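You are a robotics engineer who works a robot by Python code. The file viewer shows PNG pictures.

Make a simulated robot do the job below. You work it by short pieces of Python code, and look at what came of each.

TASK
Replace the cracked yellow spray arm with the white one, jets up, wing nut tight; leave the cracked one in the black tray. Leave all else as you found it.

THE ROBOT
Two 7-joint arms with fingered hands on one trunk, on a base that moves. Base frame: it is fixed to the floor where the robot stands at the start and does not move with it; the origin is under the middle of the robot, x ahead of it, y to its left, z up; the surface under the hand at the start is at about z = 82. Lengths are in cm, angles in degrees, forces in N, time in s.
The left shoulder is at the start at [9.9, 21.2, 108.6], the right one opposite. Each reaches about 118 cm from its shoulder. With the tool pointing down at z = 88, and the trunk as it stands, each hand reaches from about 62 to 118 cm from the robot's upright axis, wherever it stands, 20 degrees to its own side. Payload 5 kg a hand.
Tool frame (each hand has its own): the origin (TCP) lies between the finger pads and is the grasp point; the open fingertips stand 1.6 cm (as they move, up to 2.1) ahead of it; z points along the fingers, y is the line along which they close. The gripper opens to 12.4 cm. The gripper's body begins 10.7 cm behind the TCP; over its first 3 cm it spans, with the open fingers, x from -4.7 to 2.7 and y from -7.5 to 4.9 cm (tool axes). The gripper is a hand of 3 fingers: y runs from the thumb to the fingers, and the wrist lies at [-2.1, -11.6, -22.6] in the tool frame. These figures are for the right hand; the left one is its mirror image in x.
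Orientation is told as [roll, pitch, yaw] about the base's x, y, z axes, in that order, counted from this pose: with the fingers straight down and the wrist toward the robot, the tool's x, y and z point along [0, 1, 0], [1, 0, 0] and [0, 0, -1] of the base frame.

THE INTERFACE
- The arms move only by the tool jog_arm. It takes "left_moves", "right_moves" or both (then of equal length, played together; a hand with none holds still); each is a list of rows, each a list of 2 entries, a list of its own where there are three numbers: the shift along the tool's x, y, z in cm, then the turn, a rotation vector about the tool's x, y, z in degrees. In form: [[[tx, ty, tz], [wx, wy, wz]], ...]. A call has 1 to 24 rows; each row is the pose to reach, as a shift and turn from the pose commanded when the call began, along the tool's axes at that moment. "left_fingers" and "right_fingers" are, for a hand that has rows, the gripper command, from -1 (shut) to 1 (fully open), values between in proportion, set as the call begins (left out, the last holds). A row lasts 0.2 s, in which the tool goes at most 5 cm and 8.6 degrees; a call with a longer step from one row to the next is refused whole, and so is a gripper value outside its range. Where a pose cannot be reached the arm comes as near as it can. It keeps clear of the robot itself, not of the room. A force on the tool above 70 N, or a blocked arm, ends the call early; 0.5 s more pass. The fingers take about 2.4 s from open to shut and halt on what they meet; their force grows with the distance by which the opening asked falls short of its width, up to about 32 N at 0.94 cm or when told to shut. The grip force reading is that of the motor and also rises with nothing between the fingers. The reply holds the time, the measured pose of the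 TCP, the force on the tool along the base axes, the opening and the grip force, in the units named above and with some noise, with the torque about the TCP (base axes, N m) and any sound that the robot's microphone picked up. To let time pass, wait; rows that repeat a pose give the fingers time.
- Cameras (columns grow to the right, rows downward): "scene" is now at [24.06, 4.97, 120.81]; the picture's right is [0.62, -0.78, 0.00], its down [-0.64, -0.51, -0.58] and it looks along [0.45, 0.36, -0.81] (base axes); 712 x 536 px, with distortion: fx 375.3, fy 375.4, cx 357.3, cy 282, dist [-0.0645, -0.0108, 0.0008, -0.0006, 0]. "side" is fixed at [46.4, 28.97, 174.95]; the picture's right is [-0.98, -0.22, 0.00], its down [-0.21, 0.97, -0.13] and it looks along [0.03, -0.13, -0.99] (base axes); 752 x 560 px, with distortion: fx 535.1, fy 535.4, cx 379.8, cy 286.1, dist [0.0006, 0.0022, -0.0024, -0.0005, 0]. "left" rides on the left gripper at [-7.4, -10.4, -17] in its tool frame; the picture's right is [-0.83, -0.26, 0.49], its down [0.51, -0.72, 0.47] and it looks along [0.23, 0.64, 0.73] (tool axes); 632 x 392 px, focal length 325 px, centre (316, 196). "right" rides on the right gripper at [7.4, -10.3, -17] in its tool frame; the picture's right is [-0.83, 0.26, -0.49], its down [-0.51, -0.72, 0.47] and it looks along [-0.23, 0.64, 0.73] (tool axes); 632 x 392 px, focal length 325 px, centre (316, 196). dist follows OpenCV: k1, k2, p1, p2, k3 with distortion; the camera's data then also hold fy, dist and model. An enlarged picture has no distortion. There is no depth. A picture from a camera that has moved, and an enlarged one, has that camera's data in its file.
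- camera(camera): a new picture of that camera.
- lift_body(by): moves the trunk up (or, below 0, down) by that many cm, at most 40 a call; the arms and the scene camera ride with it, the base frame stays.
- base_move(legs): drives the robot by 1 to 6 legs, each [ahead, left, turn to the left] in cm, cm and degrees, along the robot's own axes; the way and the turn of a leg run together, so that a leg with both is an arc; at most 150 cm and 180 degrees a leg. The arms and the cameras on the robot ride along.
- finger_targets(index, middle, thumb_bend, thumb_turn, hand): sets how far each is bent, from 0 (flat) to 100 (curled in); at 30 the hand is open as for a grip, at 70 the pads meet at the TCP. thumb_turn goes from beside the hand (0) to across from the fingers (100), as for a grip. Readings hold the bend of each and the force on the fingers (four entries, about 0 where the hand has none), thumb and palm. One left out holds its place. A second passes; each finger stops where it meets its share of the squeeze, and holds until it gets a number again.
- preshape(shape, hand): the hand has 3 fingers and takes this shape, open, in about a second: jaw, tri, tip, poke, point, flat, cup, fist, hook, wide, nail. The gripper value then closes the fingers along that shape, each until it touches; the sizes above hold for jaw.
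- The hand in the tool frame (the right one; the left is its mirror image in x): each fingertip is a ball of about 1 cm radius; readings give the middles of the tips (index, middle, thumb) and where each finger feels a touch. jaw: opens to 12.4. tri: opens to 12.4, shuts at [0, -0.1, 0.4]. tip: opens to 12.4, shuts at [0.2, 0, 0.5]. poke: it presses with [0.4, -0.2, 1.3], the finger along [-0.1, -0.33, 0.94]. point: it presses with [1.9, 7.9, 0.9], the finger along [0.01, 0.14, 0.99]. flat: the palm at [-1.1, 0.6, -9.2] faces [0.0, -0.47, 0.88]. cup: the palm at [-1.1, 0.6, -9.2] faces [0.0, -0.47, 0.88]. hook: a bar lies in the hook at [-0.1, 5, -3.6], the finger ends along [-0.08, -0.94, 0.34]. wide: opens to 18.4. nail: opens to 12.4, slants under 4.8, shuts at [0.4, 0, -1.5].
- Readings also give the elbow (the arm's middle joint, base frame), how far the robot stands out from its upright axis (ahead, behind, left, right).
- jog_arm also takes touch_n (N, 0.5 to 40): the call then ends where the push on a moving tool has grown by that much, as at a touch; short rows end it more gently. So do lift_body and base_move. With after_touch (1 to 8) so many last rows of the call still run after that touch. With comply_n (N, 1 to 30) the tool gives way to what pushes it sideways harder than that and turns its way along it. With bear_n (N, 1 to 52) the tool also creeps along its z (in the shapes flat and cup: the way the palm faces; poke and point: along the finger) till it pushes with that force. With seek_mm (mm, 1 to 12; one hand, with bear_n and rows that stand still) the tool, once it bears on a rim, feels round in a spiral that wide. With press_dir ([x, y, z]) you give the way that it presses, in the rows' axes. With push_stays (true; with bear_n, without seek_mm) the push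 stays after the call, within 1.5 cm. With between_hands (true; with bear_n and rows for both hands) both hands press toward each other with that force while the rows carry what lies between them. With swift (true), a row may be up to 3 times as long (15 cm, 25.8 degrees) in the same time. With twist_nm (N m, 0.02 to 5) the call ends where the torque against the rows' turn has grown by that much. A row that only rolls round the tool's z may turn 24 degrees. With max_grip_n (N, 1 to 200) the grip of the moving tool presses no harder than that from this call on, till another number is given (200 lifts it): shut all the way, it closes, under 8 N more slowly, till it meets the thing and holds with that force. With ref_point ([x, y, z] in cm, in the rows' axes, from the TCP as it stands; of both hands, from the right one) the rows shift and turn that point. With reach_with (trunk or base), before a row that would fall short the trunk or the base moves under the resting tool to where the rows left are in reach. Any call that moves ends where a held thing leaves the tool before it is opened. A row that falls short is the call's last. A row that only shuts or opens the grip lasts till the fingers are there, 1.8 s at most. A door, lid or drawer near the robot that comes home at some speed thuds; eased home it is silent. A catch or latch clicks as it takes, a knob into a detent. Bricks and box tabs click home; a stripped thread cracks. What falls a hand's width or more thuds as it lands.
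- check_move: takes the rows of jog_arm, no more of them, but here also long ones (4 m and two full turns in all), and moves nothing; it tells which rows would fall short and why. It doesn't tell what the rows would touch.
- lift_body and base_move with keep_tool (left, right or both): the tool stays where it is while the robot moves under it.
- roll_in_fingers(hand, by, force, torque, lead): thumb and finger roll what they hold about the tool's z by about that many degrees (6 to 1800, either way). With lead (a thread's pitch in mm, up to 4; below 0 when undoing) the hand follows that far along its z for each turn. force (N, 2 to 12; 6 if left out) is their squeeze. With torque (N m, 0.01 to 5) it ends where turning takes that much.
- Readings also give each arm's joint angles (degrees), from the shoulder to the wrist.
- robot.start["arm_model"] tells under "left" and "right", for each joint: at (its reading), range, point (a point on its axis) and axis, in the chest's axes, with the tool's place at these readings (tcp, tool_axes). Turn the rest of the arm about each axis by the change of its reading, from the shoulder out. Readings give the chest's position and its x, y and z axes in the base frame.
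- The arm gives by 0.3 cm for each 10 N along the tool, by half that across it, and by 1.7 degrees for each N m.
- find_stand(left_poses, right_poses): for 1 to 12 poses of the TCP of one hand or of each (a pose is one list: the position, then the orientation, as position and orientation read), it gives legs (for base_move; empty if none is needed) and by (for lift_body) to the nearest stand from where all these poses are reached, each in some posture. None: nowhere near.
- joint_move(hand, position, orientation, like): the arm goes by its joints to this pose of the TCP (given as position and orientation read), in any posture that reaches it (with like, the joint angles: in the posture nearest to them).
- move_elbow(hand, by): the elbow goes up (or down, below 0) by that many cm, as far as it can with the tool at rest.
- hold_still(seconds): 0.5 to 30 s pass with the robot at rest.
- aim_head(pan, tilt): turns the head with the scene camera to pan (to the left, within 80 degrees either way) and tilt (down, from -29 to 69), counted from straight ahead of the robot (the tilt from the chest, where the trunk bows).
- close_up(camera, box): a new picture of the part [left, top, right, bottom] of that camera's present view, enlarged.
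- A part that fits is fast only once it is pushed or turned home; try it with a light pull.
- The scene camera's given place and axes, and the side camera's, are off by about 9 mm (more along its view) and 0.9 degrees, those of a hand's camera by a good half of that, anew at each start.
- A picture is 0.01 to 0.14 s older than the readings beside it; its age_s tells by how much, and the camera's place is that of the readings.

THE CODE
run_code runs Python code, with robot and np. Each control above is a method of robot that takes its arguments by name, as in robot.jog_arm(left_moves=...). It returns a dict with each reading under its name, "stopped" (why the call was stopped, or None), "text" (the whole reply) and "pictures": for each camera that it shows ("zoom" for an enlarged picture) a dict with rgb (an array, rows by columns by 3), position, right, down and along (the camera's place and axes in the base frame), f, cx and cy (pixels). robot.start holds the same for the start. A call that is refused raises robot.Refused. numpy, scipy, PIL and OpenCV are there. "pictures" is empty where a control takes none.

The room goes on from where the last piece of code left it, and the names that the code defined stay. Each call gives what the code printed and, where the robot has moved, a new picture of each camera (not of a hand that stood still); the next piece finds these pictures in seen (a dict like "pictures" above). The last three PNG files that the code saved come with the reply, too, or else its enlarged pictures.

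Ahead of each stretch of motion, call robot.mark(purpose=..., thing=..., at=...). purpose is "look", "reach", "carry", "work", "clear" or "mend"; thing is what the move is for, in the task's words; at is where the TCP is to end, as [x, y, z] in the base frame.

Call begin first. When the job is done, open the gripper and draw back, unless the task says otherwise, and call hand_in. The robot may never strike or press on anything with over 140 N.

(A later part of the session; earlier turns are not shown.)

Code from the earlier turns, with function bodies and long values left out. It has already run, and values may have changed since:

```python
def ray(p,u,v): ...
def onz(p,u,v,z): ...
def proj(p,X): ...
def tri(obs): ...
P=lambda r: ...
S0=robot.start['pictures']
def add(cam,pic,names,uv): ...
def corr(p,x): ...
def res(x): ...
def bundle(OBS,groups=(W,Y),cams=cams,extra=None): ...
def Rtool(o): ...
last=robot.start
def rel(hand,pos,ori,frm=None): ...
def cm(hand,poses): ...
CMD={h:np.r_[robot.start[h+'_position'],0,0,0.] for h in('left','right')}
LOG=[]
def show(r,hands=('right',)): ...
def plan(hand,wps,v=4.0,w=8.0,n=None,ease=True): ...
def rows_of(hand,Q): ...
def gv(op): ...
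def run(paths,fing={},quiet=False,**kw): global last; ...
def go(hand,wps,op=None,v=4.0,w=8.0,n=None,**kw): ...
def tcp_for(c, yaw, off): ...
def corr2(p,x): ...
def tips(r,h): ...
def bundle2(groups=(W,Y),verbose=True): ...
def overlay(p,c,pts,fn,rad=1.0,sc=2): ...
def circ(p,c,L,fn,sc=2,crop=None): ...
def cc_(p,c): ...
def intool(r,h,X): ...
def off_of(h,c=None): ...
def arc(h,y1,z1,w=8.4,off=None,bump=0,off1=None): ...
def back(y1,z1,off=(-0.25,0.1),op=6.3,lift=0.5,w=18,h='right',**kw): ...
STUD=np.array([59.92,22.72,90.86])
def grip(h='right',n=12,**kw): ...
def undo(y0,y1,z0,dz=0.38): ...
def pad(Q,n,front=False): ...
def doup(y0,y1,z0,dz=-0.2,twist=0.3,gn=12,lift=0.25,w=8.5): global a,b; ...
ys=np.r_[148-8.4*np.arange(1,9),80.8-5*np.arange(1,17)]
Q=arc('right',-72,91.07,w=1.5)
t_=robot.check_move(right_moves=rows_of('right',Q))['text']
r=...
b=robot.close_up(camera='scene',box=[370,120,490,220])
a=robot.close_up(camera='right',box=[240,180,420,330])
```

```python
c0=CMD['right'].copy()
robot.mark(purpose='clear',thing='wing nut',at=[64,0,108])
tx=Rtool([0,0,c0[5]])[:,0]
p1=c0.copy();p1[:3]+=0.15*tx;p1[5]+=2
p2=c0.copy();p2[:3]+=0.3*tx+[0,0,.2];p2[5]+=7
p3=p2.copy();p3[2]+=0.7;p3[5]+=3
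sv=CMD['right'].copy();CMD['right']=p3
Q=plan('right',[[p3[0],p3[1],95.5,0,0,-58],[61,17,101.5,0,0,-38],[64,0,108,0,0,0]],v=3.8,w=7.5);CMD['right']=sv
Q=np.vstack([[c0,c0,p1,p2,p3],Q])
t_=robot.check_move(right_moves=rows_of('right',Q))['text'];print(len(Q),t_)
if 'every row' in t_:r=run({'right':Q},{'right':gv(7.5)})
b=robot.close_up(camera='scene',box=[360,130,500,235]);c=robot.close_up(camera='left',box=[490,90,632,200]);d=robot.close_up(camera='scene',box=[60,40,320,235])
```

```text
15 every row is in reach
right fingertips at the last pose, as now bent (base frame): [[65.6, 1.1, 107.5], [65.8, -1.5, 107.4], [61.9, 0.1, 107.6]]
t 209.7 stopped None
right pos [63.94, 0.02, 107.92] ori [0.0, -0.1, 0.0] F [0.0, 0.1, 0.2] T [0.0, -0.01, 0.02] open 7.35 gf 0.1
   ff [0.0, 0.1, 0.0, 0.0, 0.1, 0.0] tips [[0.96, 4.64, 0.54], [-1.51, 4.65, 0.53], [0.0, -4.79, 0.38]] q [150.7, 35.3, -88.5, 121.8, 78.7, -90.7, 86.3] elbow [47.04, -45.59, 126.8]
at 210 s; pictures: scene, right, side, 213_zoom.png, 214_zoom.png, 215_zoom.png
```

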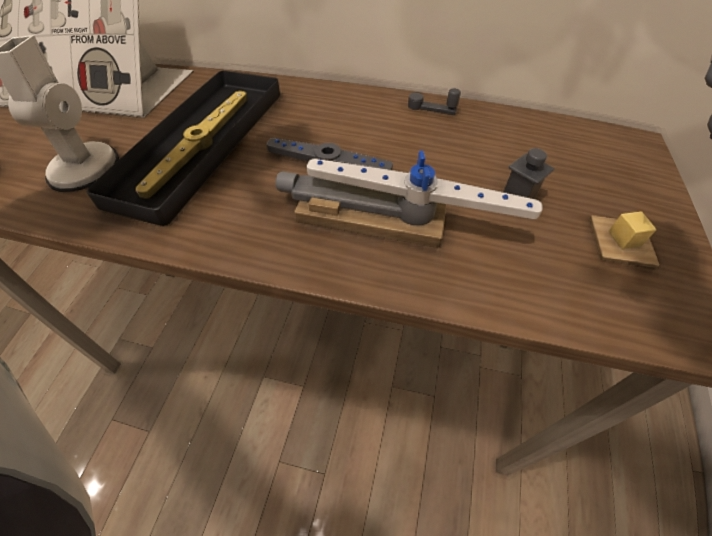

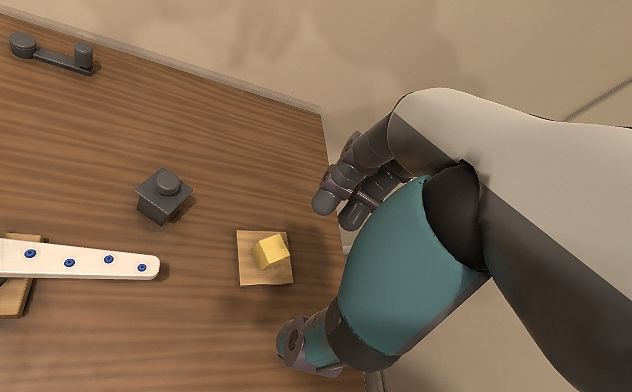

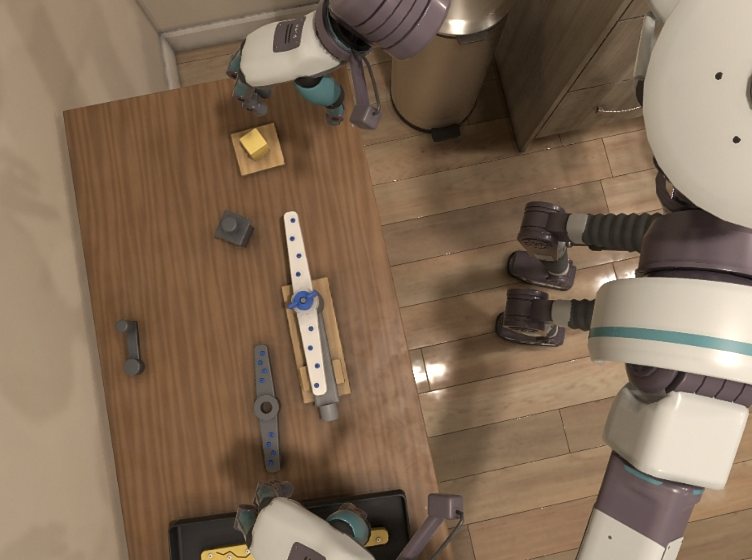

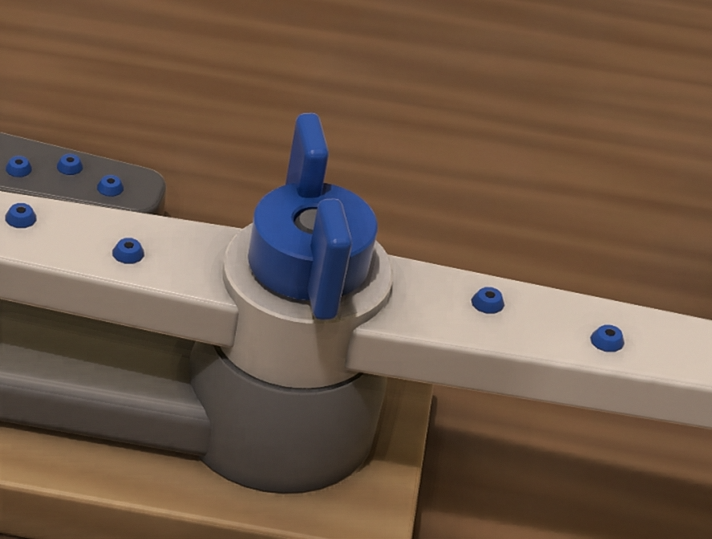

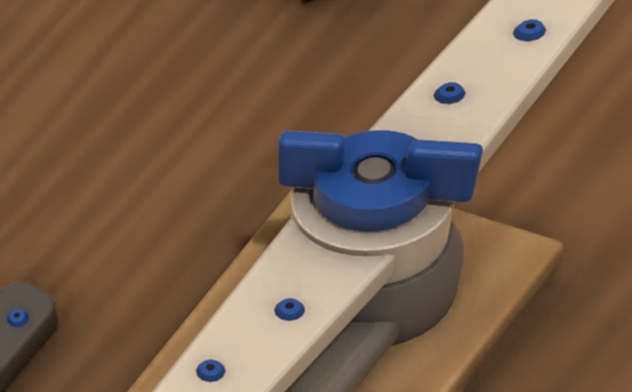

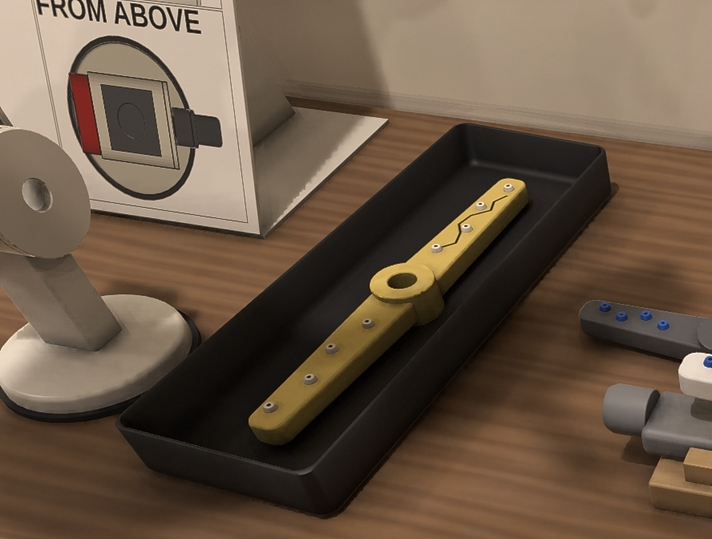

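```python
print([ (r['time'],l) for r in LOG for l in r['text'].split('\n') if any(w in l.lower() for w in('sound','heard','crack','thud','click','microphone'))])
print('max force',max(np.linalg.norm(r[h+'_wrist_force']) for r in LOG for h in('left','right')))
x,y=59.7,22.83
L=[(x,y,90.88,1.5),(x,y,89.68,1.5),(x,y,89.45,2.1)]
circ(P(b),'scene',L,'o1.png',2,[180,90,460,420])
print([(k,round(float(np.abs(S0['side']['rgb'][t:bm,l:rr].astype(float).mean(2)/S0['side']['rgb'][t:bm,l:rr].mean()-seen['side']['rgb'][t:bm,l:rr].astype(float).mean(2)/seen['side']['rgb'][t:bm,l:rr].mean()).mean()),3)) for k,(l,t,rr,bm) in dict(pusher=(210,205,258,252),crank=(110,315,150,380),grey=(250,342,282,440),cube=(228,135,288,180)).items()])
```

```text
[]
max force 10.757787876696584
[('pusher', 0.014), ('crank', 0.016), ('grey', 0.011), ('cube', 0.053)]
at 210 s; pictures: o1.png
```

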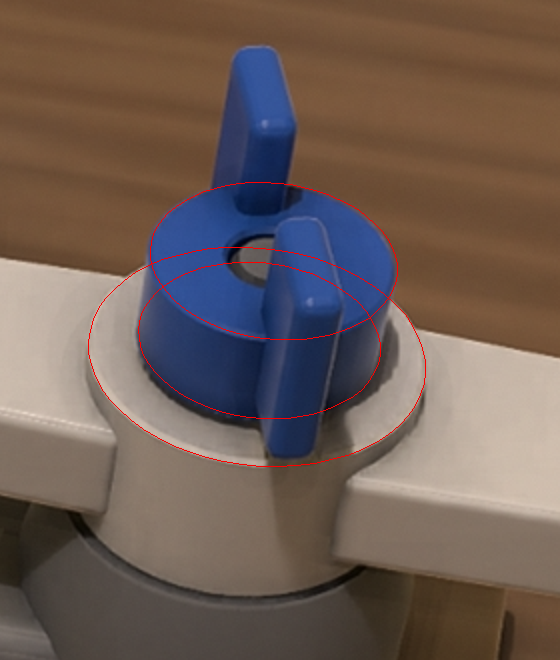

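Request:
hand_in()

```text
Handed in.
```

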